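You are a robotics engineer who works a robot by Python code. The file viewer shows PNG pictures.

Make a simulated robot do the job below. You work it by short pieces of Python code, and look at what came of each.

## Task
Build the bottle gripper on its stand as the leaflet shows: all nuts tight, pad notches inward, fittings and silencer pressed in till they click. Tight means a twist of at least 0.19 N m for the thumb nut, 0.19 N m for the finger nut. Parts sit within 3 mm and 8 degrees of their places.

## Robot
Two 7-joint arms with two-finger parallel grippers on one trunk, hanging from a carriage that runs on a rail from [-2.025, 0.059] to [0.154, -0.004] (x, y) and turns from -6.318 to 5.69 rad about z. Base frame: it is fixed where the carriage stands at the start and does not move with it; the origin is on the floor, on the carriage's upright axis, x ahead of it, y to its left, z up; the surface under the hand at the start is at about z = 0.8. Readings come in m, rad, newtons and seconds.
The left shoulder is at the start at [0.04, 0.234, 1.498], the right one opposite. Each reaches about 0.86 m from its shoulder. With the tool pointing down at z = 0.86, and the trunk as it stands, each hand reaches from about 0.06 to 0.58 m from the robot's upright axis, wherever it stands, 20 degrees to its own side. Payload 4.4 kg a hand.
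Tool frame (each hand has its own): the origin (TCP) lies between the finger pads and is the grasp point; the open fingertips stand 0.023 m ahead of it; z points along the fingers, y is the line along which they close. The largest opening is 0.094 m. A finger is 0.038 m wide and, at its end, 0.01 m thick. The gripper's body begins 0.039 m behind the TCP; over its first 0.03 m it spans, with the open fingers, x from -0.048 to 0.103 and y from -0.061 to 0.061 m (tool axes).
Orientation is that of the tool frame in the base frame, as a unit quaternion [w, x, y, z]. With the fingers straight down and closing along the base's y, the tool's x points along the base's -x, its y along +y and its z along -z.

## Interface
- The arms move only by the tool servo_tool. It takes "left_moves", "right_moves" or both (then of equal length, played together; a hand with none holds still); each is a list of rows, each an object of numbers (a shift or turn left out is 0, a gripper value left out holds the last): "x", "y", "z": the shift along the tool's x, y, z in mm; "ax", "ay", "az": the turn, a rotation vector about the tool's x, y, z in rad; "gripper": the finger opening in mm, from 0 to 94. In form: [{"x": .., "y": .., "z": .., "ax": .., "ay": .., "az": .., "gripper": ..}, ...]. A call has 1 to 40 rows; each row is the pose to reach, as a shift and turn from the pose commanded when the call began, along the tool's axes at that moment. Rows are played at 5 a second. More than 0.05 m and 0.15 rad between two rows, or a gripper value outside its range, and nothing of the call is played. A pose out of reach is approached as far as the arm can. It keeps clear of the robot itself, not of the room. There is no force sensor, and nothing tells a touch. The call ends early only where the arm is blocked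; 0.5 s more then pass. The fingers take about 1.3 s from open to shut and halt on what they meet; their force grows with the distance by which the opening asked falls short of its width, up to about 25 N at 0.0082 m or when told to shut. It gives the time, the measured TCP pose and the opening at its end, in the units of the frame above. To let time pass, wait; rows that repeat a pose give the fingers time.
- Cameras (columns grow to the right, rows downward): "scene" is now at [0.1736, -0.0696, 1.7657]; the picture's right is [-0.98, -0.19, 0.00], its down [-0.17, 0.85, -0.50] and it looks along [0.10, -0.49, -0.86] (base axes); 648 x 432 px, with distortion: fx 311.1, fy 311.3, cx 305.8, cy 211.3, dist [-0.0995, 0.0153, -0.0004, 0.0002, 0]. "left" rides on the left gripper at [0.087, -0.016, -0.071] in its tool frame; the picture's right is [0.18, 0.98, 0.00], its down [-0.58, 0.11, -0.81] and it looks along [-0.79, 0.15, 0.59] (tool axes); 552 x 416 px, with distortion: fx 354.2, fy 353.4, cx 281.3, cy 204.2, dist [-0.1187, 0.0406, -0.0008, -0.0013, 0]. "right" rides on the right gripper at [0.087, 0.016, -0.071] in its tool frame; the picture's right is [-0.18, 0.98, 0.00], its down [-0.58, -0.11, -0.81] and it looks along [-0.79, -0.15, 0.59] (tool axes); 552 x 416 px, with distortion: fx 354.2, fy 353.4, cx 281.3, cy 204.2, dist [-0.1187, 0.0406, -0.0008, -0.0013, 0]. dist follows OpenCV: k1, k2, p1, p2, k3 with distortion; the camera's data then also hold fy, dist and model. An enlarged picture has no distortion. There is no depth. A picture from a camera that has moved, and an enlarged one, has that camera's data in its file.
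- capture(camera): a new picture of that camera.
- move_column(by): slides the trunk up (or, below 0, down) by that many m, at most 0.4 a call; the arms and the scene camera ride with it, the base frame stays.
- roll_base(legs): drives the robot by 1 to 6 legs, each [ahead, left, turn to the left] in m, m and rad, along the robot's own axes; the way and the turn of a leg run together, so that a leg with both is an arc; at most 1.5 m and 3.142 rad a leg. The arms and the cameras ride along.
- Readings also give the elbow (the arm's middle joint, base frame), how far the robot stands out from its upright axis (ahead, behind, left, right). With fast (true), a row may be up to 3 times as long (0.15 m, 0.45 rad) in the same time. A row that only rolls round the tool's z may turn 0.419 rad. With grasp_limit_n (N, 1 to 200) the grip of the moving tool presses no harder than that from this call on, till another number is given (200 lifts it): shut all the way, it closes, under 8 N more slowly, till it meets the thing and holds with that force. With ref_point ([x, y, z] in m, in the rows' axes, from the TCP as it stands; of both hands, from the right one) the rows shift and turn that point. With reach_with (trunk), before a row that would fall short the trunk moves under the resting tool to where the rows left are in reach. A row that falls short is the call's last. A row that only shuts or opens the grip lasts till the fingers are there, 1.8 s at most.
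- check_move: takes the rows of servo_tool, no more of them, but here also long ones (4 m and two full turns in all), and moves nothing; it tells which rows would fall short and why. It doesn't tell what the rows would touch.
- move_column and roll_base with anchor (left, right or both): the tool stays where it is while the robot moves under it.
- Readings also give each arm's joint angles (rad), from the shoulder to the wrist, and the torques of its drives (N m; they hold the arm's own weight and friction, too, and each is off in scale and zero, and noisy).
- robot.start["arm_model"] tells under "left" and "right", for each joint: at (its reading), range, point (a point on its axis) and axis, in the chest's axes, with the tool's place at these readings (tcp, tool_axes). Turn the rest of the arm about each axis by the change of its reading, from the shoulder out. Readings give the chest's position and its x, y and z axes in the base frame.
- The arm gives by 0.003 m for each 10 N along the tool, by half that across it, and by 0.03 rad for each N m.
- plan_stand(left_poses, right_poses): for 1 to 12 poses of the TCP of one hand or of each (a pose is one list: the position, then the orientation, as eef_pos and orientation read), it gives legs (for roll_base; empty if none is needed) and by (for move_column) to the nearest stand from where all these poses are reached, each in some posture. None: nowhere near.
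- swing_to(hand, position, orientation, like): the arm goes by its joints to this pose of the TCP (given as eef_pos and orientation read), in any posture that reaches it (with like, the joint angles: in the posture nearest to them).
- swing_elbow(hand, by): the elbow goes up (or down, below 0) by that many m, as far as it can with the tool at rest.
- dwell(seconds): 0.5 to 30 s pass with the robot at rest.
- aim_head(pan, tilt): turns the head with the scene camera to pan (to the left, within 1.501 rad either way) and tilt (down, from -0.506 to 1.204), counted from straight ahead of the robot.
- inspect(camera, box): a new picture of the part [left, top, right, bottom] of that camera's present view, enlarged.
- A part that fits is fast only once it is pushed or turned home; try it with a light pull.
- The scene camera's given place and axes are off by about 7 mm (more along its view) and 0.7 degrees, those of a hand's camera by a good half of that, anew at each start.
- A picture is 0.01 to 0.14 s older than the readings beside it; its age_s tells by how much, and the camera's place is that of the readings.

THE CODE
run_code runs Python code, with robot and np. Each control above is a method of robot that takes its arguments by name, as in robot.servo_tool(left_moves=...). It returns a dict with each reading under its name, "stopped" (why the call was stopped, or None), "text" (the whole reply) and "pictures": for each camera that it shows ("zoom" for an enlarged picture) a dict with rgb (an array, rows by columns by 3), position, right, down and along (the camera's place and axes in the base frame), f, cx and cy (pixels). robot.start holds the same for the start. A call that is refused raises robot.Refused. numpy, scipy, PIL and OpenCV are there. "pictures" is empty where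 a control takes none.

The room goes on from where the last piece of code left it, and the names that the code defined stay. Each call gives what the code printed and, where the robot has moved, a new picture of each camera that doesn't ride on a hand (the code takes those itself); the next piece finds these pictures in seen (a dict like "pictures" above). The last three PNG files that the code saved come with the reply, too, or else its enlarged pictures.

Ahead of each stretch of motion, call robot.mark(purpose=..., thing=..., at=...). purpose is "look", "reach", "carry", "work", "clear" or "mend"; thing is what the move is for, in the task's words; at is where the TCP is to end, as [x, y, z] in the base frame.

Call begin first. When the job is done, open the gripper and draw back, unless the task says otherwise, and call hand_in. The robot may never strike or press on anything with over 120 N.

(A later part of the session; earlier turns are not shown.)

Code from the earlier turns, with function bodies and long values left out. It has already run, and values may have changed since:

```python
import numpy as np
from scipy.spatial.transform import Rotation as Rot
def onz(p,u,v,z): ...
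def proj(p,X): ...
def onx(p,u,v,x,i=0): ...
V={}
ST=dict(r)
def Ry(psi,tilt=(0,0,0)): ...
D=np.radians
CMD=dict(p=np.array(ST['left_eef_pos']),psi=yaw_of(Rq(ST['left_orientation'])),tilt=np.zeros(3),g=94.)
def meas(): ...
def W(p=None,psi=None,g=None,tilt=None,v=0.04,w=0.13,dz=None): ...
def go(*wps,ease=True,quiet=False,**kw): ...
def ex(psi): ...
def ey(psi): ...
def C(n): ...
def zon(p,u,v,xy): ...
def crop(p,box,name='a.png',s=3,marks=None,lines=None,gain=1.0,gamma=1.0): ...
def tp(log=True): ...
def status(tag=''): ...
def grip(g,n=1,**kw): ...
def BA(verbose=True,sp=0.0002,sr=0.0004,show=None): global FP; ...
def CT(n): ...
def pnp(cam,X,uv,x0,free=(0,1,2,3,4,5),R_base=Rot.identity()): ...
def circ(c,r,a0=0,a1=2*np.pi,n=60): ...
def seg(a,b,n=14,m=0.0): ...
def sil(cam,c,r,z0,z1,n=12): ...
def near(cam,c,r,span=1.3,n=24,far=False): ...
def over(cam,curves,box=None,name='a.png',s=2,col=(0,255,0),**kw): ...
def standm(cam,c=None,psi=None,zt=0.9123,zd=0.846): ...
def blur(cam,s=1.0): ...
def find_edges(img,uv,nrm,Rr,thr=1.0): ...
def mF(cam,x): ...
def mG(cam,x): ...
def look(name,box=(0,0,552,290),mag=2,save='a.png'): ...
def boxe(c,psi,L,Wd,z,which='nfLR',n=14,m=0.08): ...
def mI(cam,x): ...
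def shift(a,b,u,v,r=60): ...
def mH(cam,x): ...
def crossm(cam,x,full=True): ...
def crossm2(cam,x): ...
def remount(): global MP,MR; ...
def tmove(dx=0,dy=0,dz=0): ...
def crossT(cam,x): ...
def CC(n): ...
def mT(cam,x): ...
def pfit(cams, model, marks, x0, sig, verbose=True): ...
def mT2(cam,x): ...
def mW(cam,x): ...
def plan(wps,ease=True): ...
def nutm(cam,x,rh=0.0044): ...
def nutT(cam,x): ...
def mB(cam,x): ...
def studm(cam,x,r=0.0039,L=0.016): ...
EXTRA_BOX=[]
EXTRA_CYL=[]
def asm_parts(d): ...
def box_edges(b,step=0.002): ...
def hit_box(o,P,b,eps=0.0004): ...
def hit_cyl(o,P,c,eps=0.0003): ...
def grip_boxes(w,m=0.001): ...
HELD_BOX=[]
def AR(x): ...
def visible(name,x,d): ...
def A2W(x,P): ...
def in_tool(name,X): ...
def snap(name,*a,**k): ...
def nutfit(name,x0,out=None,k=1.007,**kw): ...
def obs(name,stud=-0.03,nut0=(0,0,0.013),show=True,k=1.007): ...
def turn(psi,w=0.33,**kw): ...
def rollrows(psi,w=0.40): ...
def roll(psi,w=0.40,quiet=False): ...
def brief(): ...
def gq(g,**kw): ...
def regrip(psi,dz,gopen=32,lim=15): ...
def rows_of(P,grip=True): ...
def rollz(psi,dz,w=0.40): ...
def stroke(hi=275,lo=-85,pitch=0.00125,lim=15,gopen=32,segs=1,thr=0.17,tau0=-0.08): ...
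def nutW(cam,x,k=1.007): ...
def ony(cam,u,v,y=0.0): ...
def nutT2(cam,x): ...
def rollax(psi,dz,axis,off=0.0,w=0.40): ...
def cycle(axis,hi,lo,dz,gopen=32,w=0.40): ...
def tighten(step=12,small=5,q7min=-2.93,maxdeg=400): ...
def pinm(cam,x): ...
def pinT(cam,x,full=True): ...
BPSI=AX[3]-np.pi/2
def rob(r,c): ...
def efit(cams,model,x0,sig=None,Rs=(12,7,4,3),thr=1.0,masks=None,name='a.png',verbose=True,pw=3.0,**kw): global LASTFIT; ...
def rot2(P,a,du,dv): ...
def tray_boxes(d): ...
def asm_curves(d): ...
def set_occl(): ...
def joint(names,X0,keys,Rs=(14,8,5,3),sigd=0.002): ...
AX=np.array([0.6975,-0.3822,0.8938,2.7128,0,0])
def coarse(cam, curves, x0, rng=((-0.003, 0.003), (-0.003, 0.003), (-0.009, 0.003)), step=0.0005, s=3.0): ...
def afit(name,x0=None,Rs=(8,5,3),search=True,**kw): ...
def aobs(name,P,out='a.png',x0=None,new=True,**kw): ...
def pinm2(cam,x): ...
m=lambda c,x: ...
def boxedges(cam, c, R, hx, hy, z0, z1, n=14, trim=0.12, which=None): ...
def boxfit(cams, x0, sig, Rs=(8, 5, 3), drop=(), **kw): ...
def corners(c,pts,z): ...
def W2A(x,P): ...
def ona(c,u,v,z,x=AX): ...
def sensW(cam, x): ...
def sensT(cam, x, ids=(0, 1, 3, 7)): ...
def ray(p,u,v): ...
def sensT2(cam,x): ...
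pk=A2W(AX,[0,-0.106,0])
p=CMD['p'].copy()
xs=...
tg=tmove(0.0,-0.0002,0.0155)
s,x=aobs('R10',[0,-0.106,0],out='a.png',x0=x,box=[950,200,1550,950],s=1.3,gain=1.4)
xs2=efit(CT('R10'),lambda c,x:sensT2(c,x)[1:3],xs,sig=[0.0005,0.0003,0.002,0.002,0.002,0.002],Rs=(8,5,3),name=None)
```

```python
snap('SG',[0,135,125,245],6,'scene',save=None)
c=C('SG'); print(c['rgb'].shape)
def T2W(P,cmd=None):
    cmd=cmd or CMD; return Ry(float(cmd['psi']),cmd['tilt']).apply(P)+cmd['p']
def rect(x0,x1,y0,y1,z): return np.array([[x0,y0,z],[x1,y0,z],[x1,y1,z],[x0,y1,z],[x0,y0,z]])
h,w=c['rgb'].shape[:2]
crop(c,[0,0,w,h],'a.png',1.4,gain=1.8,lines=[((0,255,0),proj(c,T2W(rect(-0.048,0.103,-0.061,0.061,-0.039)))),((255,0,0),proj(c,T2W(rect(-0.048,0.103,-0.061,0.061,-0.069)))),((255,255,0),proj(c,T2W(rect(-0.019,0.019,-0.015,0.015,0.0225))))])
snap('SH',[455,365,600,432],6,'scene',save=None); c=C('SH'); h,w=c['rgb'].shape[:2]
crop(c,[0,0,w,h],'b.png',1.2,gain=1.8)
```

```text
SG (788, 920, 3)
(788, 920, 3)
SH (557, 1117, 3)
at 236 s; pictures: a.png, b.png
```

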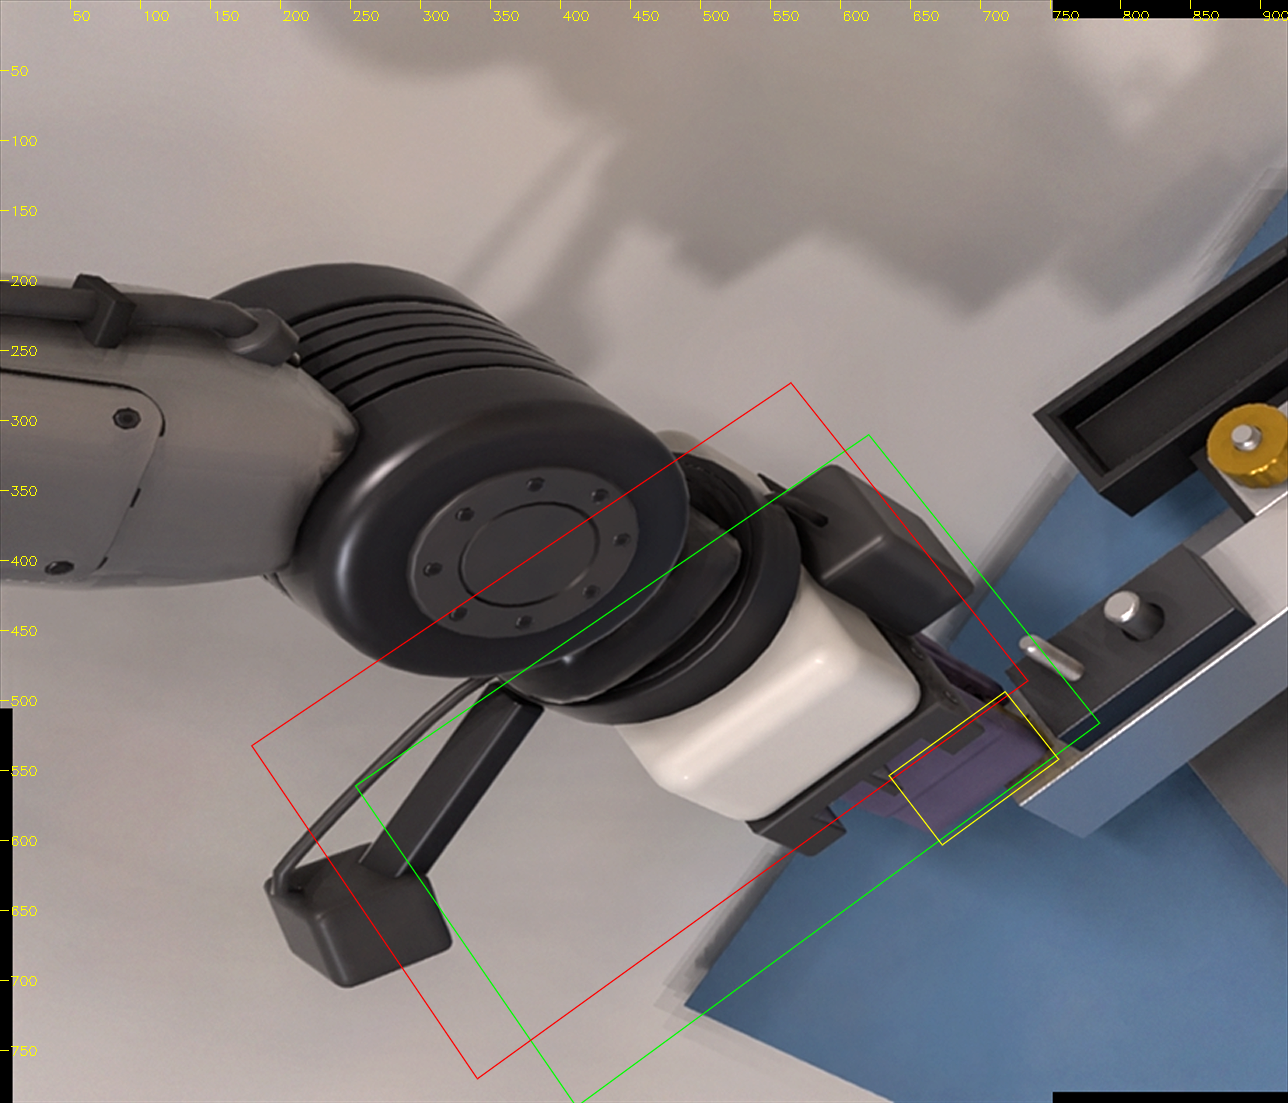

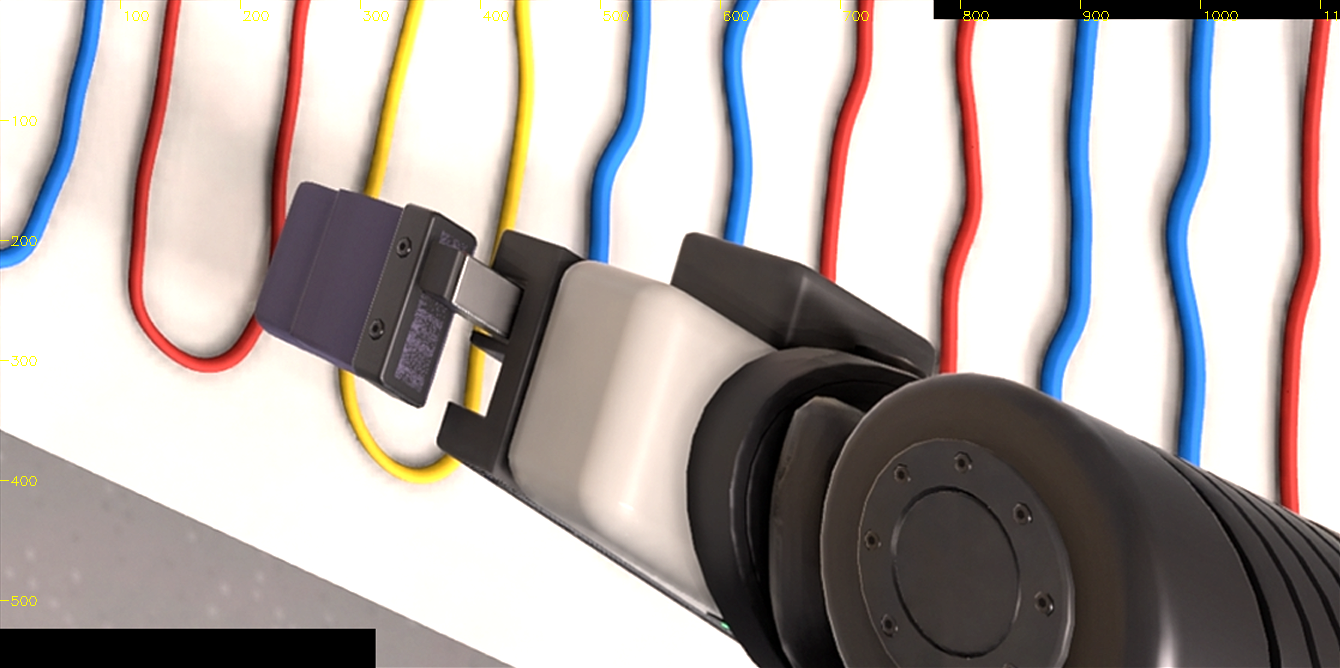

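```python
ct=CT('R8')
crop('R8',[0,950,2402,1271],'b.png',0.55,gain=1.6)
for q in [(325,1078),(2090,1228),(1200,1150)]: print(q,(onz(ct,*q,-0.039)*1000).round(1))
c=C('SG')
def cam_in_tool(c,p,R):
    q=dict(c); Ri=R.inv(); q.update(position=Ri.apply(c['position']-p),right=Ri.apply(c['right']),down=Ri.apply(c['down']),along=Ri.apply(c['along'])); return q
cg=cam_in_tool(c,CMD['p']+[0,0,0.002],Ry(float(CMD['psi']),CMD['tilt']))
print(cg['position'])
crop(cg,[400,290,780,650],'a.png',3.2,gain=2.2,gamma=0.8)
print({k:ST[k] for k in ST if k.startswith('right')})
```

```text
(325, 1078) [ 24.4 -47.4 -39. ]
(2090, 1228) [ 24.7  47.9 -39. ]
(1200, 1150) [ 24.8  -4.6 -39. ]
[-0.2028 -0.5751 -0.6991]
{'right_eef_pos': [-0.3145, -0.2152, 0.9655], 'right_orientation': [0.0, 0.773, 0.635, 0.0], 'right_gripper_width': 0.0942, 'right_joint angles': [-0.302, 0.552, 0.204, 2.11, 0.606, -1.827, 0.126], 'right_joint torques': [4.53, 7.32, 5.2, 4.95, 0.11, 0.19, -0.08], 'right_elbow': [-0.2738, 0.1003, 1.0674]}
at 236 s; pictures: b.png, a.png
```

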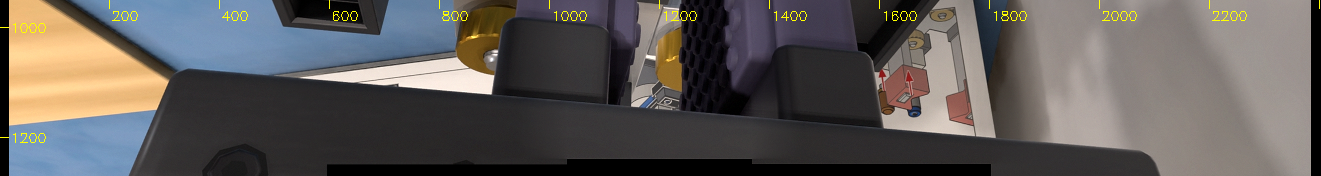

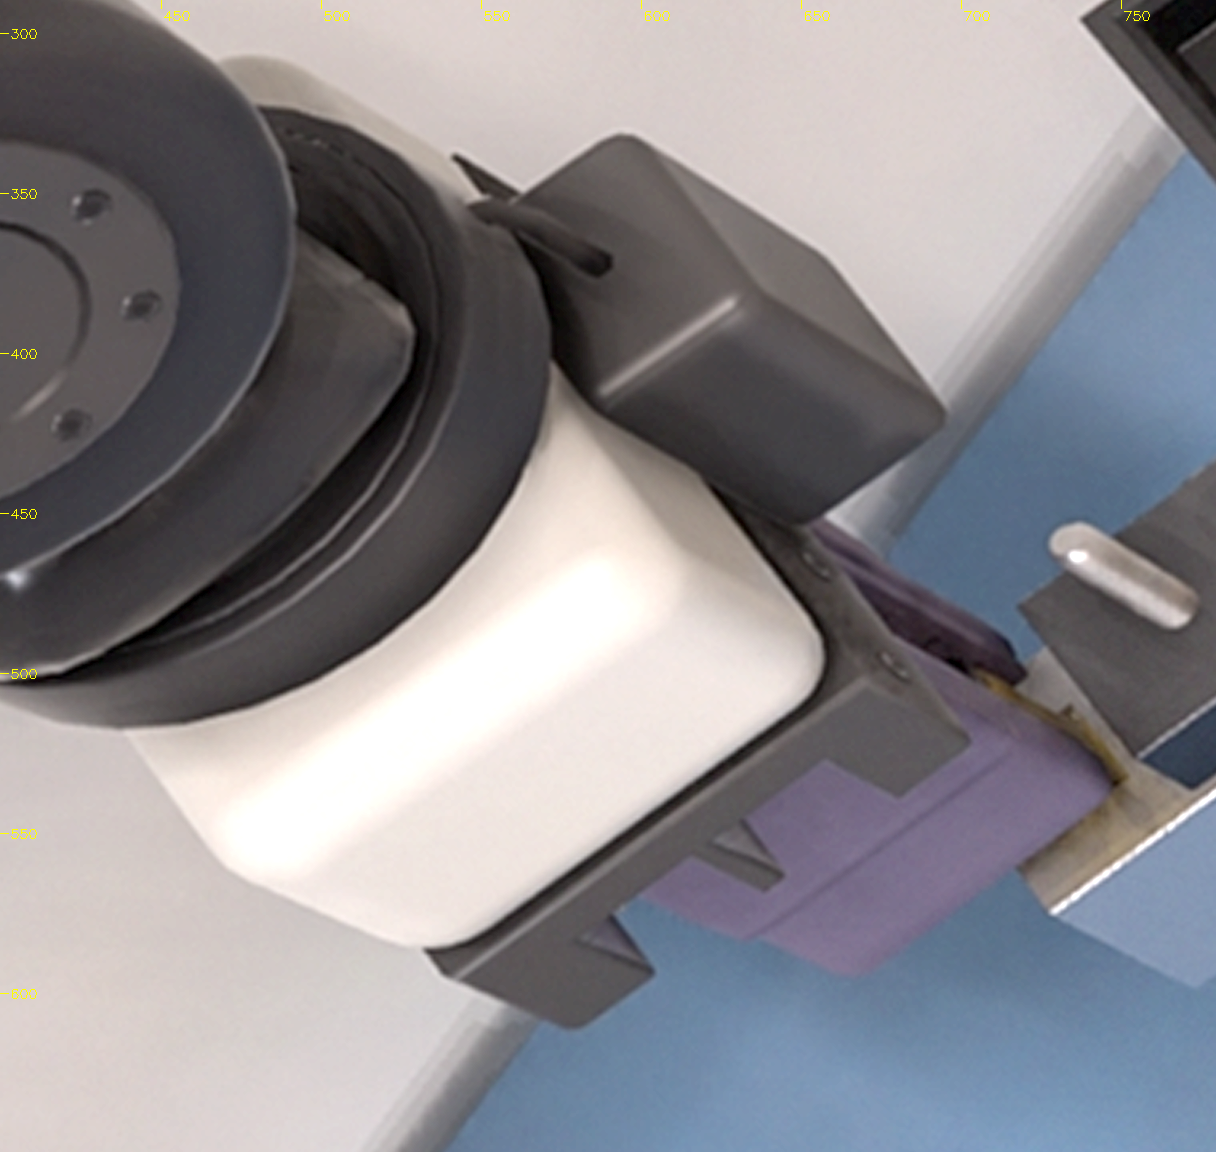

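```python
for q in [(579,611),(537,594),(703,521),(670,502)]: print('rail',q,(ony(cg,*q,-0.0477)*1000).round(1))
for q in [(696,419),(632,381),(594,331),(657,368)]: print('box',q,(onx(cg,*q,-0.048)*1000).round(1))
for q in [(651,454),(587,415)]: print('box in',q,(onx(cg,*q,-0.025)*1000).round(1))
c=C('SF')
q=proj(c,np.array([[0.444,-0.22,0.84]]))[0]; print(q)
crop('SF',[q[0]-130,q[1]-130,q[0]+130,q[1]+130],'a.png',4,gain=1.2)
cb=C('LB'); q=proj(cb,np.array([[0.135,-0.384,0.85]]))[0]; print(q, V['LB']['rgb'].shape)
crop('LB',[q[0]-330,q[1]-330,q[0]+330,q[1]+330],'b.png',1.6,gain=1.2)
```

```text
rail (579, 611) [ 23.7 -47.7 -44.9]
rail (537, 594) [ 24.2 -47.7 -64.9]
rail (703, 521) [-27.  -47.7 -44.9]
rail (670, 502) [-27.3 -47.7 -63.5]
box (696, 419) [-48.  -13.1 -50. ]
box (632, 381) [-48.  -15.1 -86.2]
box (594, 331) [-48.   14.1 -84.6]
box (657, 368) [-48.   18.1 -48.1]
box in (651, 454) [-25.   -2.9 -36.9]
box in (587, 415) [-25.   -0.7 -69.5]
[667.4338 826.0754]
[1857.5458  228.3124] (1271, 2402, 3)
at 236 s; pictures: a.png, b.png
```

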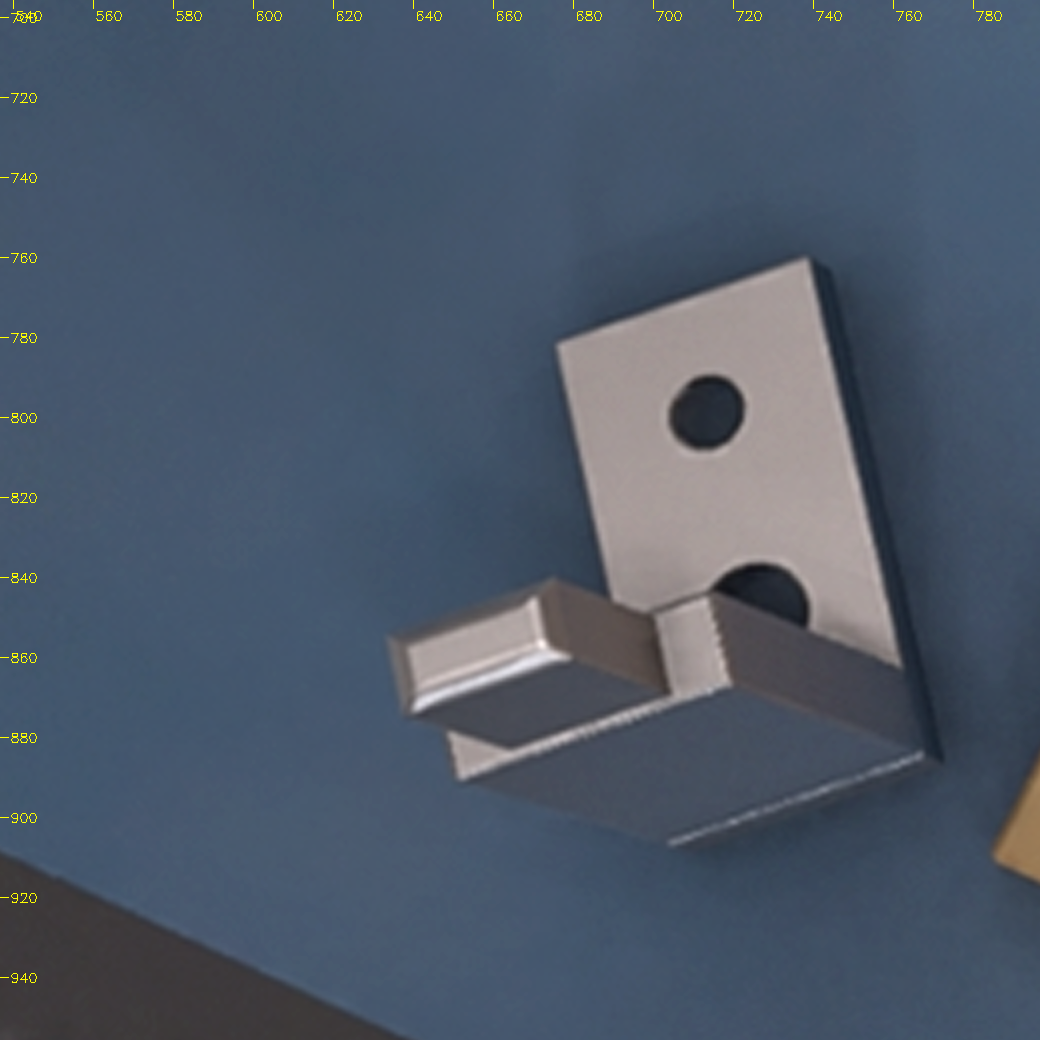

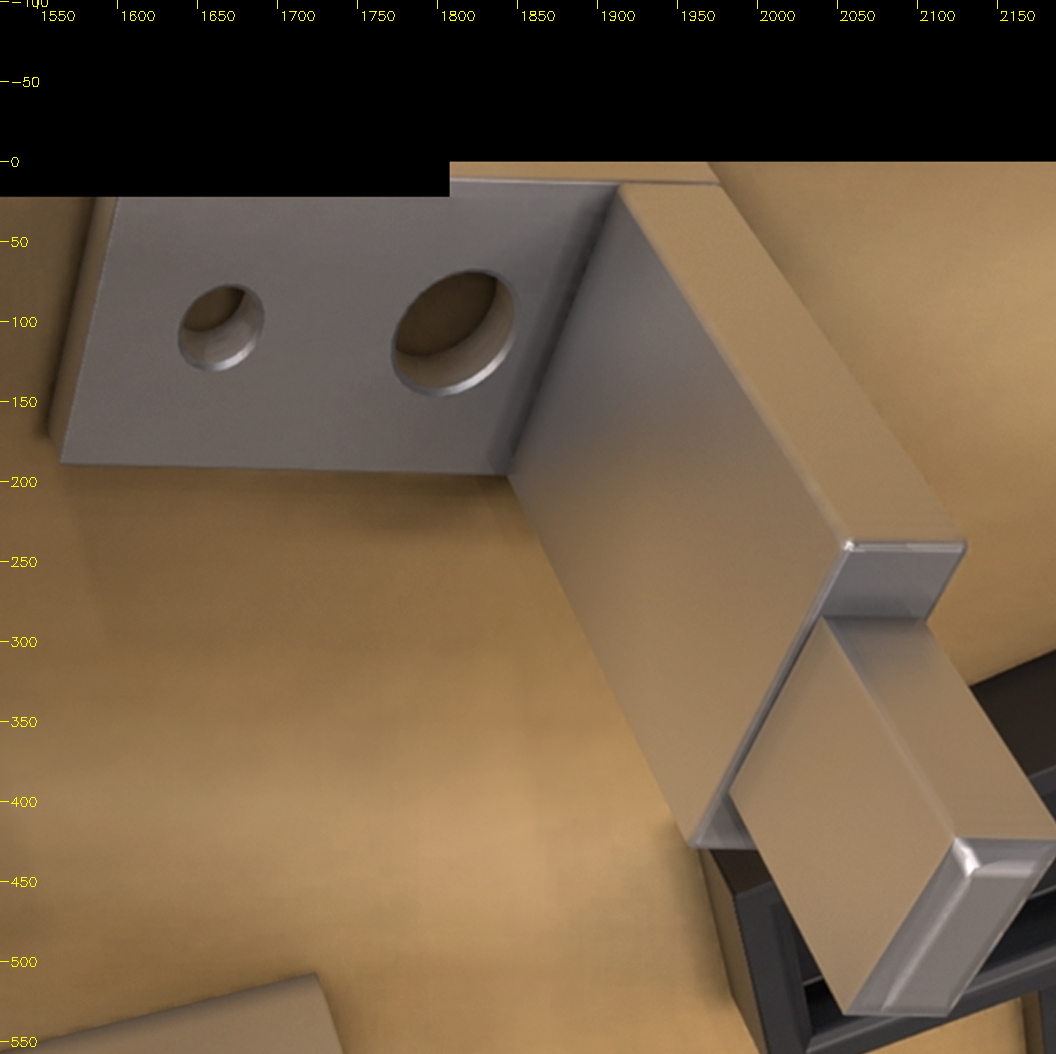

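```python
def bedges(b,step=0.002,trim=0.0015,ns=None):
    lo=np.array([q[0] for q in b]); hi=np.array([q[1] for q in b]); out=[]
    for ax in range(3):
        o=[a for a in range(3) if a!=ax]; n=ns[ax] if ns else max(4,int((hi[ax]-lo[ax])/step))
        for s0 in (0,1):
            for s1 in (0,1):
                a=lo.copy(); e=lo.copy(); a[ax]+=trim; e[ax]=hi[ax]-trim
                for k,s in zip(o,(s0,s1)): a[k]=e[k]=hi[k] if s else lo[k]
                out.append(seg(a,e,n))
    return out
def PR(x): return Rot.from_rotvec([x[4],x[5],0])*Rot.from_euler('z',x[3])
def part_runs(cam,part,d,x,name=None,occ=None):
    # part(d)->(curves,boxes,cyls); x = origin, yaw, two tilts (world / commanded frame)
    cs,B,Cy=part(d); P=np.vstack(cs); R=PR(x); Pw=R.apply(P)+x[:3]; o=R.inv().apply(cam['position']-x[:3]); vis=np.ones(len(P),bool)
    for b in B: vis&=~hit_box(o,P,b,0.0002)
    for c_ in Cy: vis&=~hit_cyl(o,P,c_)
    if name and 'cmd' in V[name] and V[name]['rgb'].shape[1]==2402:
        p=V[name]; Rt=Ry(float(p['cmd']['psi']),p['cmd']['tilt']); Pt=Rt.inv().apply(Pw-p['cmd']['p']); ot=CT(name)['position']
        for b in grip_boxes(p['w']): vis&=~hit_box(ot,Pt,b,0)
    if occ: vis&=~occ(cam,Pw)
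    uv=proj(cam,Pw); h,w=cam['rgb'].shape[:2]
    vis&=((Pw-cam['position'])@cam['along']>0.02)&(uv[:,0]>25)&(uv[:,0]<w-25)&(uv[:,1]>42)&(uv[:,1]<h-25)
    runs=[]; k=0
    for ci,c_ in enumerate(cs):
        v=vis[k:k+len(c_)]; k+=len(c_); idx=np.flatnonzero(v)
        for g in np.split(idx,np.flatnonzero(np.diff(idx)>1)+1):
            if len(g)>=3: runs.append((ci,g))
    return runs
def partfit(cam,part,d,x0,name=None,keys=(),sig=(.004,.004,.003,.05,.003,.003),sk=0.0015,Rs=(10,6,3),search=None,occ=None,out='a.png',thr=0.6,**kw):
    x0=np.array(x0,float); d=dict(d); runs=part_runs(cam,part,d,x0,name,occ)
    def model(c_,y):
        cs=part(dict(d,**dict(zip(keys,y[6:]))))[0]; R=PR(y); return [R.apply(cs[i][g])+y[:3] for i,g in runs]
    y0=np.r_[x0,[d[k] for k in keys]]
    if search is not None:
        y0[:3]+=coarse(cam,model(cam,y0),y0,rng=search); runs=part_runs(cam,part,d,y0[:6],name,occ)
    y=efit(cam,model,y0,sig=list(sig)+[sk]*len(keys),Rs=Rs,thr=thr,name=out,**kw)
    d.update(zip(keys,y[6:]))
    if keys: print({k:round(float(d[k])*1000,2) for k in keys})
    return y[:6],d
LD_=dict(a=0.015,w=0.014,t=0.006,p0=0.033,p1=0.043,hs=0.066,tw=0.008,tt=0.004,ht=0.096,r1=0.0037,r2=0.0055,dd=0.023,ch=0.0015)
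def lpart(d):
    pc=-(d['p0']+d['p1'])/2
    B=[((-d['p1'],d['a']),(-d['w'],d['w']),(0,d['t'])),((-d['p1'],-d['p0']),(-d['w'],d['w']),(d['t']-0.001,d['hs'])),((pc-d['tt'],pc+d['tt']),(-d['tw'],d['tw']),(d['hs']-0.001,d['ht']-d['ch']))]
    cs=bedges(B[0],ns=(24,12,4),trim=0.001)
    e=bedges((B[1][0],B[1][1],(d['t'],d['hs'])),ns=(5,12,24)); cs+=[q for i,q in enumerate(e) if i not in (0,2,4)]
    e=bedges((B[2][0],B[2][1],(d['hs'],d['ht']-d['ch'])),ns=(4,8,14),trim=0.001); cs+=[q for i,q in enumerate(e) if i not in (4,6)]
    cs+=[circ([0,0,d['t']],d['r1'],n=24),circ([-d['dd'],0,d['t']],d['r2'],n=28)]
    return cs,B,[]
cb=C('LB')
xl,dl=partfit(cb,lpart,LD_,[0.1134,-0.3838,0.8085,D(178.5),0,0],keys=('a','w','t','p0','p1','hs','tw','tt','ht','r1','r2'),sig=(.004,.004,.003,.05,.001,.001),Rs=(16,10,6,3),search=((-.003,.003),)*3,gain=1.3)
```

```text
fit [ 0.1135 -0.383   0.8109  3.109  -0.0001  0.0001  0.0135  0.0134  0.0049  0.0333  0.0434  0.0664  0.008   0.004   0.0963  0.004   0.0059] sd [0.2  0.27 0.51 1.46 0.3  0.3  0.13 0.04 0.3  0.08 0.12 0.27 0.03 0.03 0.28 0.04 0.04] {'inl': 231, 'n': 263, 'med': 0.2602877389117191}
{'a': 13.52, 'w': 13.43, 't': 4.94, 'p0': 33.27, 'p1': 43.44, 'hs': 66.41, 'tw': 8.03, 'tt': 4.02, 'ht': 96.25, 'r1': 4.04, 'r2': 5.87}
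at 236 s; pictures: a.png
```

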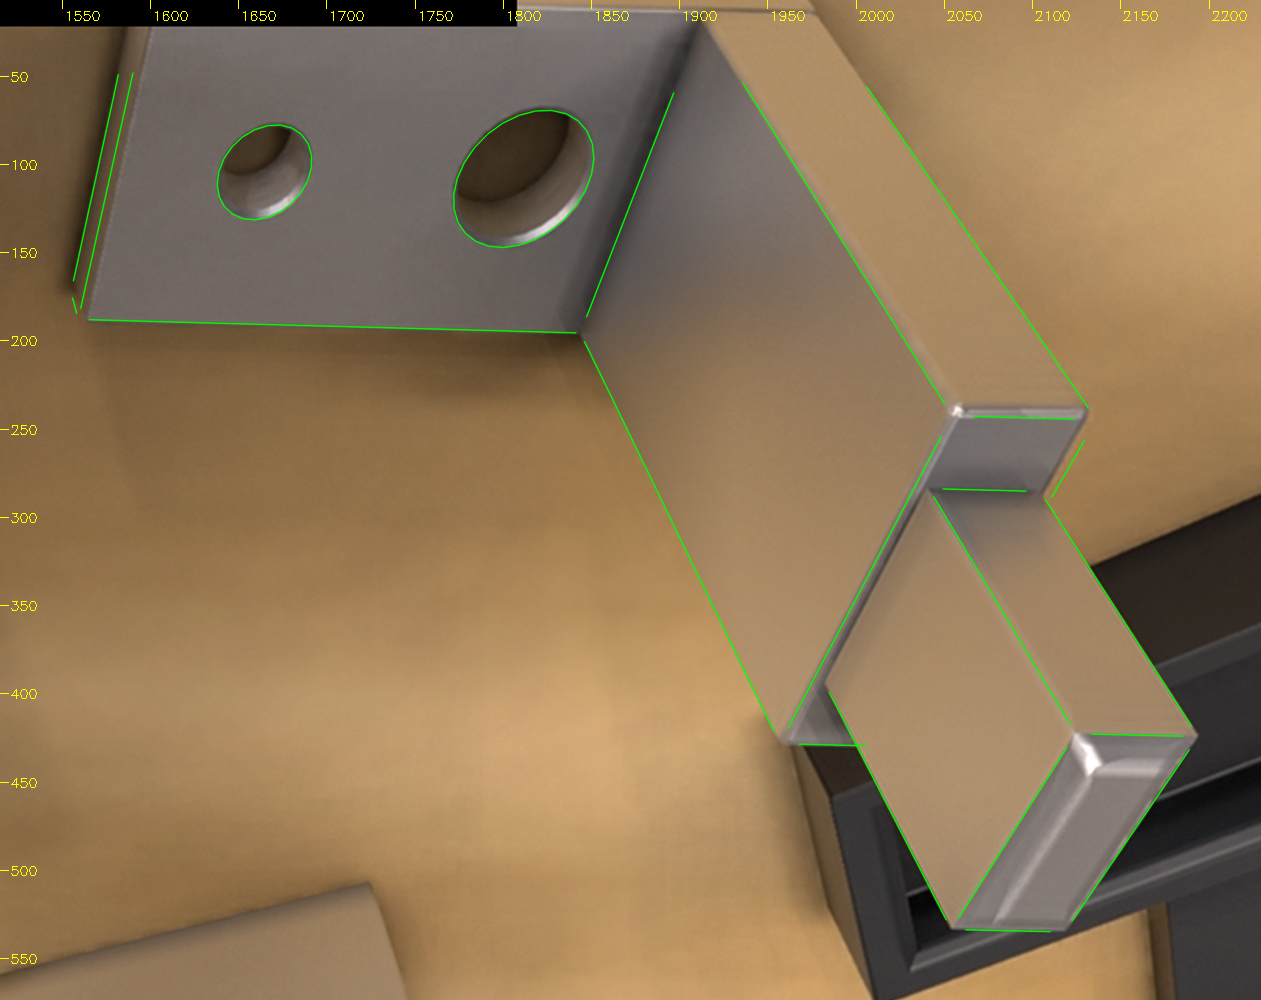

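```python
LD_.update(a=0.013,w=0.0135,t=0.006,p0=0.033,p1=0.043,hs=0.067,tw=0.008,tt=0.004,ht=0.097,r1=0.004,r2=0.0058)
c=C('SF')
P=corners(c,[(676,782),(738.5,760),(767,884),(704,906)],0.807)
h=onz(c,713.5,798.5,0.807); print(h)
yaw=np.arctan2(*( (P[0]+P[1]-P[2]-P[3])[[1,0]])); print(np.degrees(yaw))
xl2,d2=partfit(c,lpart,LD_,[h[0],h[1],0.801,yaw,0,0],keys=('t','hs','ht'),sig=(.002,.002,.0005,.05,.001,.001),Rs=(5,3,2),gain=1.3)
xl1,d1=partfit(c,lpart,LD_,[0.1134,-0.3838,0.808,D(178.2),0,0],keys=('t','hs','ht'),sig=(.002,.002,.0005,.05,.001,.001),Rs=(5,3,2),gain=1.0,out='b.png')
```

```text
centre [ 0.4342 -0.2259  0.807 ] sides [27.5 55.5 27.  55.2] dirs [-138.8  130.3   40.5  -49.2]
[ 0.4441 -0.2374  0.807 ]
-49.44804703252295
fit [ 0.4449 -0.2371  0.801  -0.8606 -0.0001  0.      0.004   0.0668  0.0973] sd [0.12 0.06 0.17 2.5  0.32 0.33 0.31 0.34 0.35] {'inl': 289, 'n': 312, 'med': 0.3697000720141584}
{'t': 4.03, 'hs': 66.84, 'ht': 97.31}
fit [ 0.1142 -0.3842  0.808   3.1151  0.      0.0001  0.0049  0.0671  0.0973] sd [0.04 0.09 0.17 2.67 0.33 0.32 0.38 0.44 0.45] {'inl': 281, 'n': 333, 'med': 0.4725561156096938}
{'t': 4.93, 'hs': 67.06, 'ht': 97.29}
at 236 s; pictures: a.png, b.png
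```

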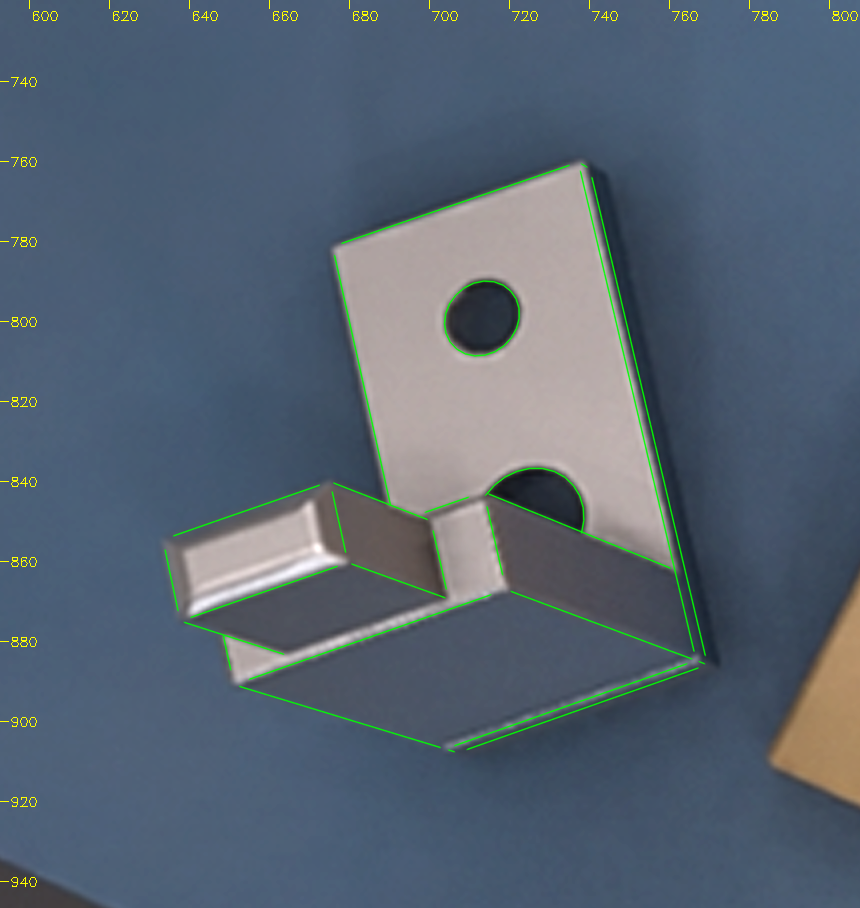

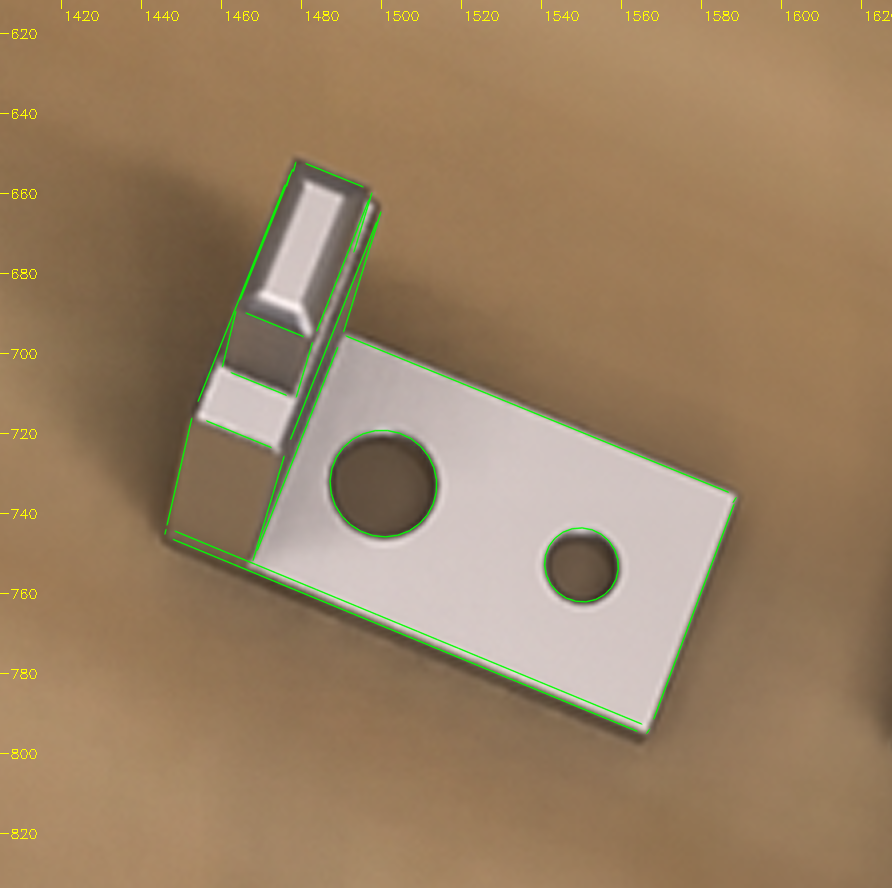

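```python
robot.mark(purpose='clear',thing='sensor',at=[float(CMD['p'][0]),float(CMD['p'][1]),0.96])
gq(26); HELD_BOX[:]=[]
EXTRA_CYL.append(((0,-0.056),0.005,(0.012,0.0225)))
EXTRA_BOX+= [((-0.006,0.006),(0.100,0.112),(0,0.021)),((-0.006,0.006),(-0.112,-0.100),(0,0.021))]
p=CMD['p'].copy(); yaw=xl2[3]
post=np.array([0.4443,-0.2373,0])-0.038*ex(yaw); tg=post+[0,0,0.928]
robot.mark(purpose='reach',thing='finger',at=[float(tg[0]),float(tg[1]),0.869])
go(W([p[0],p[1],0.953],v=0.035),W([p[0]-0.04,p[1]+0.01,0.968],v=0.045),W([tg[0]+0.025,tg[1]-0.005,0.948],psi=yaw+np.pi/2,v=0.045),W(tg,v=0.025))
print(ST['left_elbow'])
snap('S1',save=None); cam=CC('S1')
xl,dl=partfit(cam,lpart,LD_,[0.4443,-0.2373,0.801,yaw,0,0],'S1',keys=('a','w','t','hs','ht','r1','r2'),sig=(.004,.004,.002,.05,.002,.002),Rs=(10,6,3),search=((-.003,.003),)*3,gain=1.3)
```

```text
t=239.1 pos=[ 0.4213 -0.2087  0.9297] err_mm=[ 1.76 -0.18  1.74] psi=40.7 dpsi=-0.12 tilt=[-0.0058  0.0003] w=0.0262
   q=[0.737, 1.258, -2.002, 2.402, 0.358, -1.101, 0.871] tau=[6.64, 13.51, 2.69, 7.47, 0.07, 0.07, -0.09] stop=None
[0.6941, -0.2403, 1.264]
S1 (1271, 2402, 3)
fit [ 0.4419 -0.2367  0.8005 -0.8627  0.0026  0.0023  0.013   0.0139  0.0053  0.0683  0.0978  0.0036  0.0054] sd [0.07 0.09 0.3  0.91 0.53 0.47 0.07 0.03 0.28 0.27 0.27 0.04 0.04] {'inl': 233, 'n': 297, 'med': 0.36347016546653926}
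{'a': 12.97, 'w': 13.93, 't': 5.26, 'hs': 68.29, 'ht': 97.84, 'r1': 3.6, 'r2': 5.44}
at 239 s; pictures: scene, a.png
```

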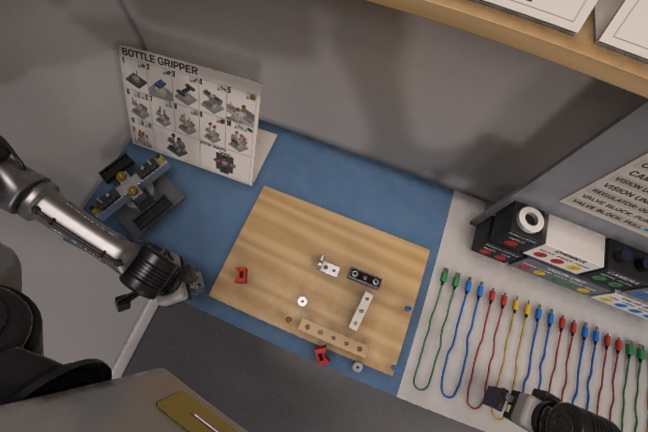

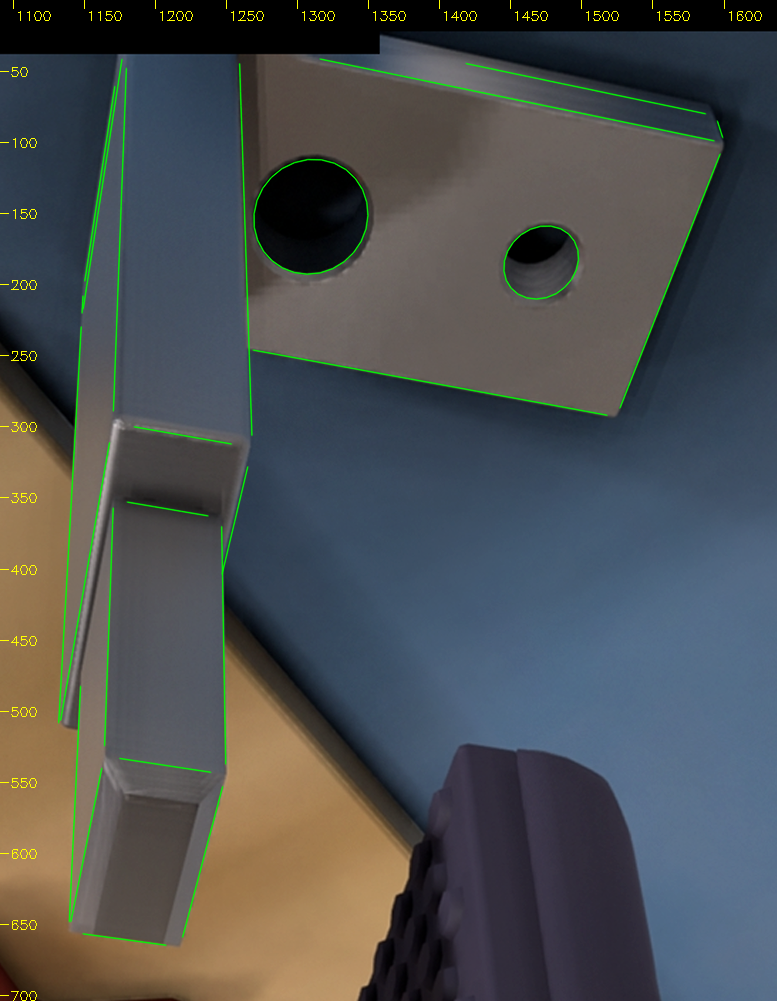

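```python
LD_.update(w=0.0139,hs=0.068,ht=0.098,t=0.006,r1=0.0037,r2=0.0055)
pc=PR(xl).apply([-0.038,0,0.068])+xl[:3]; t=in_tool('S1',pc); print(t*1000)
tg=tmove(*t)
go(W(tmove(t[0]*0.8,t[1]*0.8,0.015),psi=xl[3]+np.pi/2,v=0.025),W(tmove(t[0]*0.8,t[1]*0.8,t[2]),v=0.025),quiet=True)
gq(0); brief()
snap('S2',save=None); cam=CC('S2')
xl,dl=partfit(cam,lpart,LD_,xl,'S2',keys=('a','w','t','r1','r2'),sig=(.004,.004,.002,.05,.01,.01),Rs=(10,6,3),search=((-.003,.003),)*3,gain=1.5)
def held(name,x):
    c=V[name]['cmd']; Rt=Ry(float(c['psi']),c['tilt']); return Rt.inv().apply(x[:3]-c['p']),Rt.inv()*PR(x)
hp,hR=held('S2',xl); print(hp*1000,hR.as_matrix().round(4))
```

```text
[-1.2988 -1.7853 59.4094]
  t=241.3 psi=41 w=0.0098 q7=0.909 tau7=-0.08 tau=[7.45, 13.38, 2.94, 7.01]
S2 (1271, 2402, 3)
fit [ 0.4426 -0.2366  0.799  -0.8639  0.0111 -0.0124  0.0128  0.014   0.0069  0.0034  0.0054] sd [0.06 0.09 0.14 1.1  1.16 1.68 0.07 0.04 0.05 0.05 0.04] {'inl': 134, 'n': 185, 'med': 0.3782000334136246}
{'a': 12.8, 'w': 14.05, 't': 6.92, 'r1': 3.44, 'r2': 5.41}
[ 0.2577 37.7948 69.6011] [[-0.0012  0.9999 -0.0166]
 [ 1.      0.0012  0.0004]
 [ 0.0004 -0.0166 -0.9999]]
at 241 s; pictures: scene, a.png
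```

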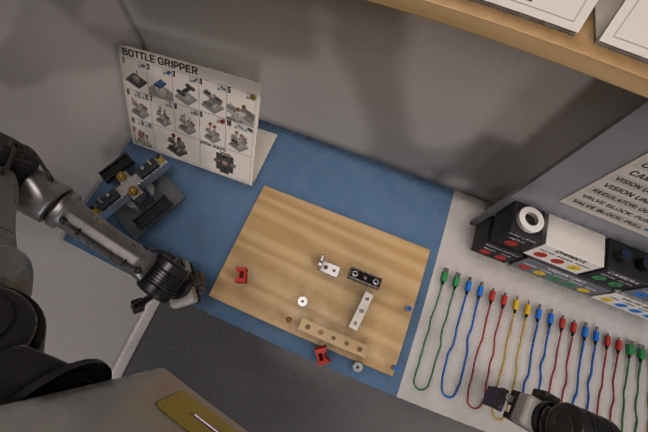

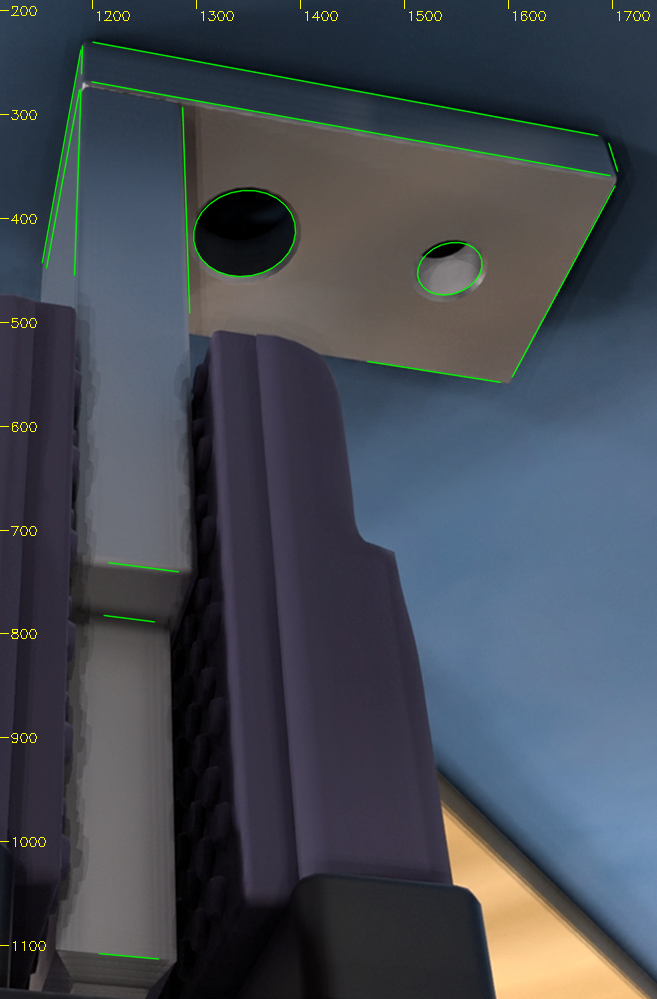

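```python
LD_.update(t=0.007,hs=0.069,ht=0.099,r1=0.0035,r2=0.0054)
ps=AX[3]
st=A2W(AX,[0,-0.079,0.034]); tg=st-hp[0]*ex(ps)-0.038*ey(ps); tg[2]=1.005
robot.mark(purpose='carry',thing='finger',at=[float(tg[0]),float(tg[1]),0.975])
p=CMD['p'].copy()
go(W(dz=0.02,v=0.025),W([p[0]+0.02,p[1]-0.012,0.94],psi=D(52),v=0.035),W([0.55,-0.275,1.008],psi=D(105),v=0.035),W([tg[0]-0.02,tg[1]+0.006,1.016],psi=ps,v=0.035),W(tg,v=0.02))
print(ST['left_elbow'])
def held_boxes(hp,hR,B,m=0.001):
    out=[]
    for b in B:
        P=hR.apply(np.array([[a,b_,c] for a in b[0] for b_ in b[1] for c in b[2]]))+hp; out.append(tuple((lo-m,hi+m) for lo,hi in zip(P.min(0),P.max(0))))
    return out
def from_tool(name,hp,hR):
    c=V[name]['cmd']; Rt=Ry(float(c['psi']),c['tilt']); p=Rt.apply(hp)+c['p']; R=Rt*hR; M=R.as_matrix(); yaw=np.arctan2(M[1,0],M[0,0]); rv=(R*Rot.from_euler('z',-yaw)).as_rotvec(); return np.r_[p,yaw,rv[:2]]
HELD_BOX[:]=held_boxes(hp,hR,lpart(LD_)[1])
s,x=aobs('S3',[0,-0.079,0.034],out='a.png')
print('dowel',in_tool('S3',A2W(x,[0,-0.056,0.0235]))*1000)
xl,dl=partfit(CC('S3'),lpart,LD_,from_tool('S3',hp,hR),'S3',keys=('hs','ht'),sig=(.002,.002,.002,.02,.01,.01),Rs=(8,5,3),gain=1.5,out='b.png')
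hp,hR=held('S3',xl); print(hp*1000,hR.as_matrix().round(4))
```

```text
t=245.6 pos=[ 0.7138 -0.3445  1.0073] err_mm=[-1.03  0.5   2.25] psi=155.4 dpsi=-0.15 tilt=[-0.003  -0.0042] w=0.0098
   q=[0.956, 1.782, -1.758, 1.833, 1.47, -0.777, 1.415] tau=[3.51, 17.36, 8.01, 0.17, 0.1, 0.13, -0.01] stop=None
[0.7463, -0.1176, 1.403]
S3 (1271, 2402, 3)
fit [ 0.6978 -0.3829  0.893   2.7165  0.0022  0.003 ] sd [0.02 0.02 0.04 0.28 0.42 0.36] {'inl': 339, 'n': 389, 'med': 0.4466373714866332}
S3 target in tool [-0.17 37.49 77.95] asm yaw - tool yaw 0.21 z lag mm 0.8
dowel [-0.2129 14.495  88.4656]
fit [ 0.7303 -0.3107  0.935   1.14    0.0025  0.0141  0.0688  0.0992] sd [0.1  0.03 0.13 1.16 0.6  2.24 0.18 0.18] {'inl': 143, 'n': 203, 'med': 0.8594381192015804}
{'hs': 68.82, 'ht': 99.16}
[ 0.1942 37.6685 69.9601] [[-0.002   0.9999 -0.0138]
 [ 1.      0.0021  0.0036]
 [ 0.0036 -0.0138 -0.9999]]
at 246 s; pictures: scene, a.png, b.png
```

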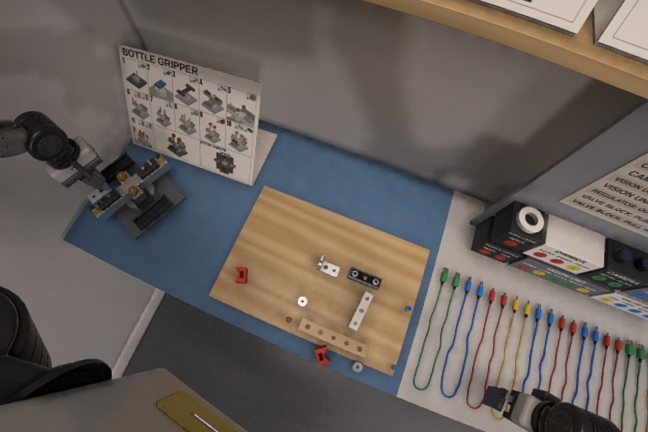

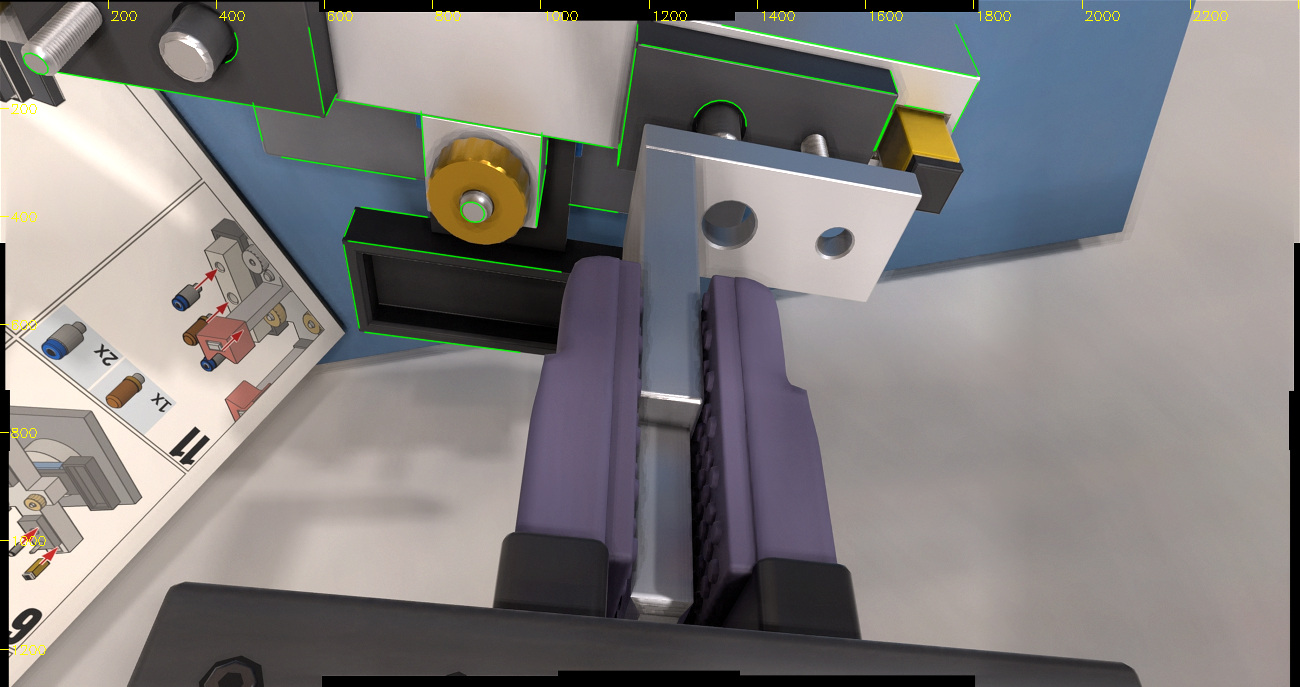

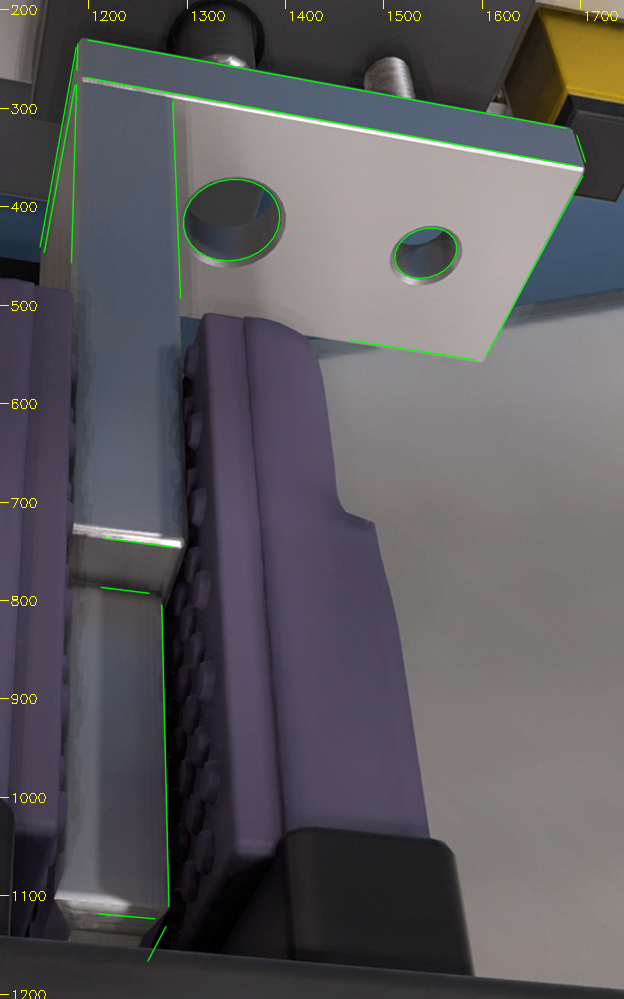

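```python
go(W(tmove(-0.0002,-0.0001,0.007),v=0.015),quiet=True); brief()
s,x=aobs('S4',[0,-0.079,0.034],out='a.png',box=[1000,50,1900,650],s=1.4)
print('dowel',in_tool('S4',A2W(x,[0,-0.056,0.0235]))*1000)
```

```text
t=246.2 psi=155 w=0.0098 q7=1.419 tau7=-0.03 tau=[3.91, 16.89, 8.11, -0.7]
S4 (1271, 2402, 3)
fit [ 0.6983 -0.3831  0.8934  2.7163  0.0013  0.0023] sd [0.02 0.02 0.04 0.28 0.4  0.36] {'inl': 339, 'n': 394, 'med': 0.46209577855091133}
S4 target in tool [-0.41 37.64 70.56] asm yaw - tool yaw 0.2 z lag mm 0.4
dowel [-0.463  14.6406 81.0709]
at 246 s; pictures: scene, a.png
```

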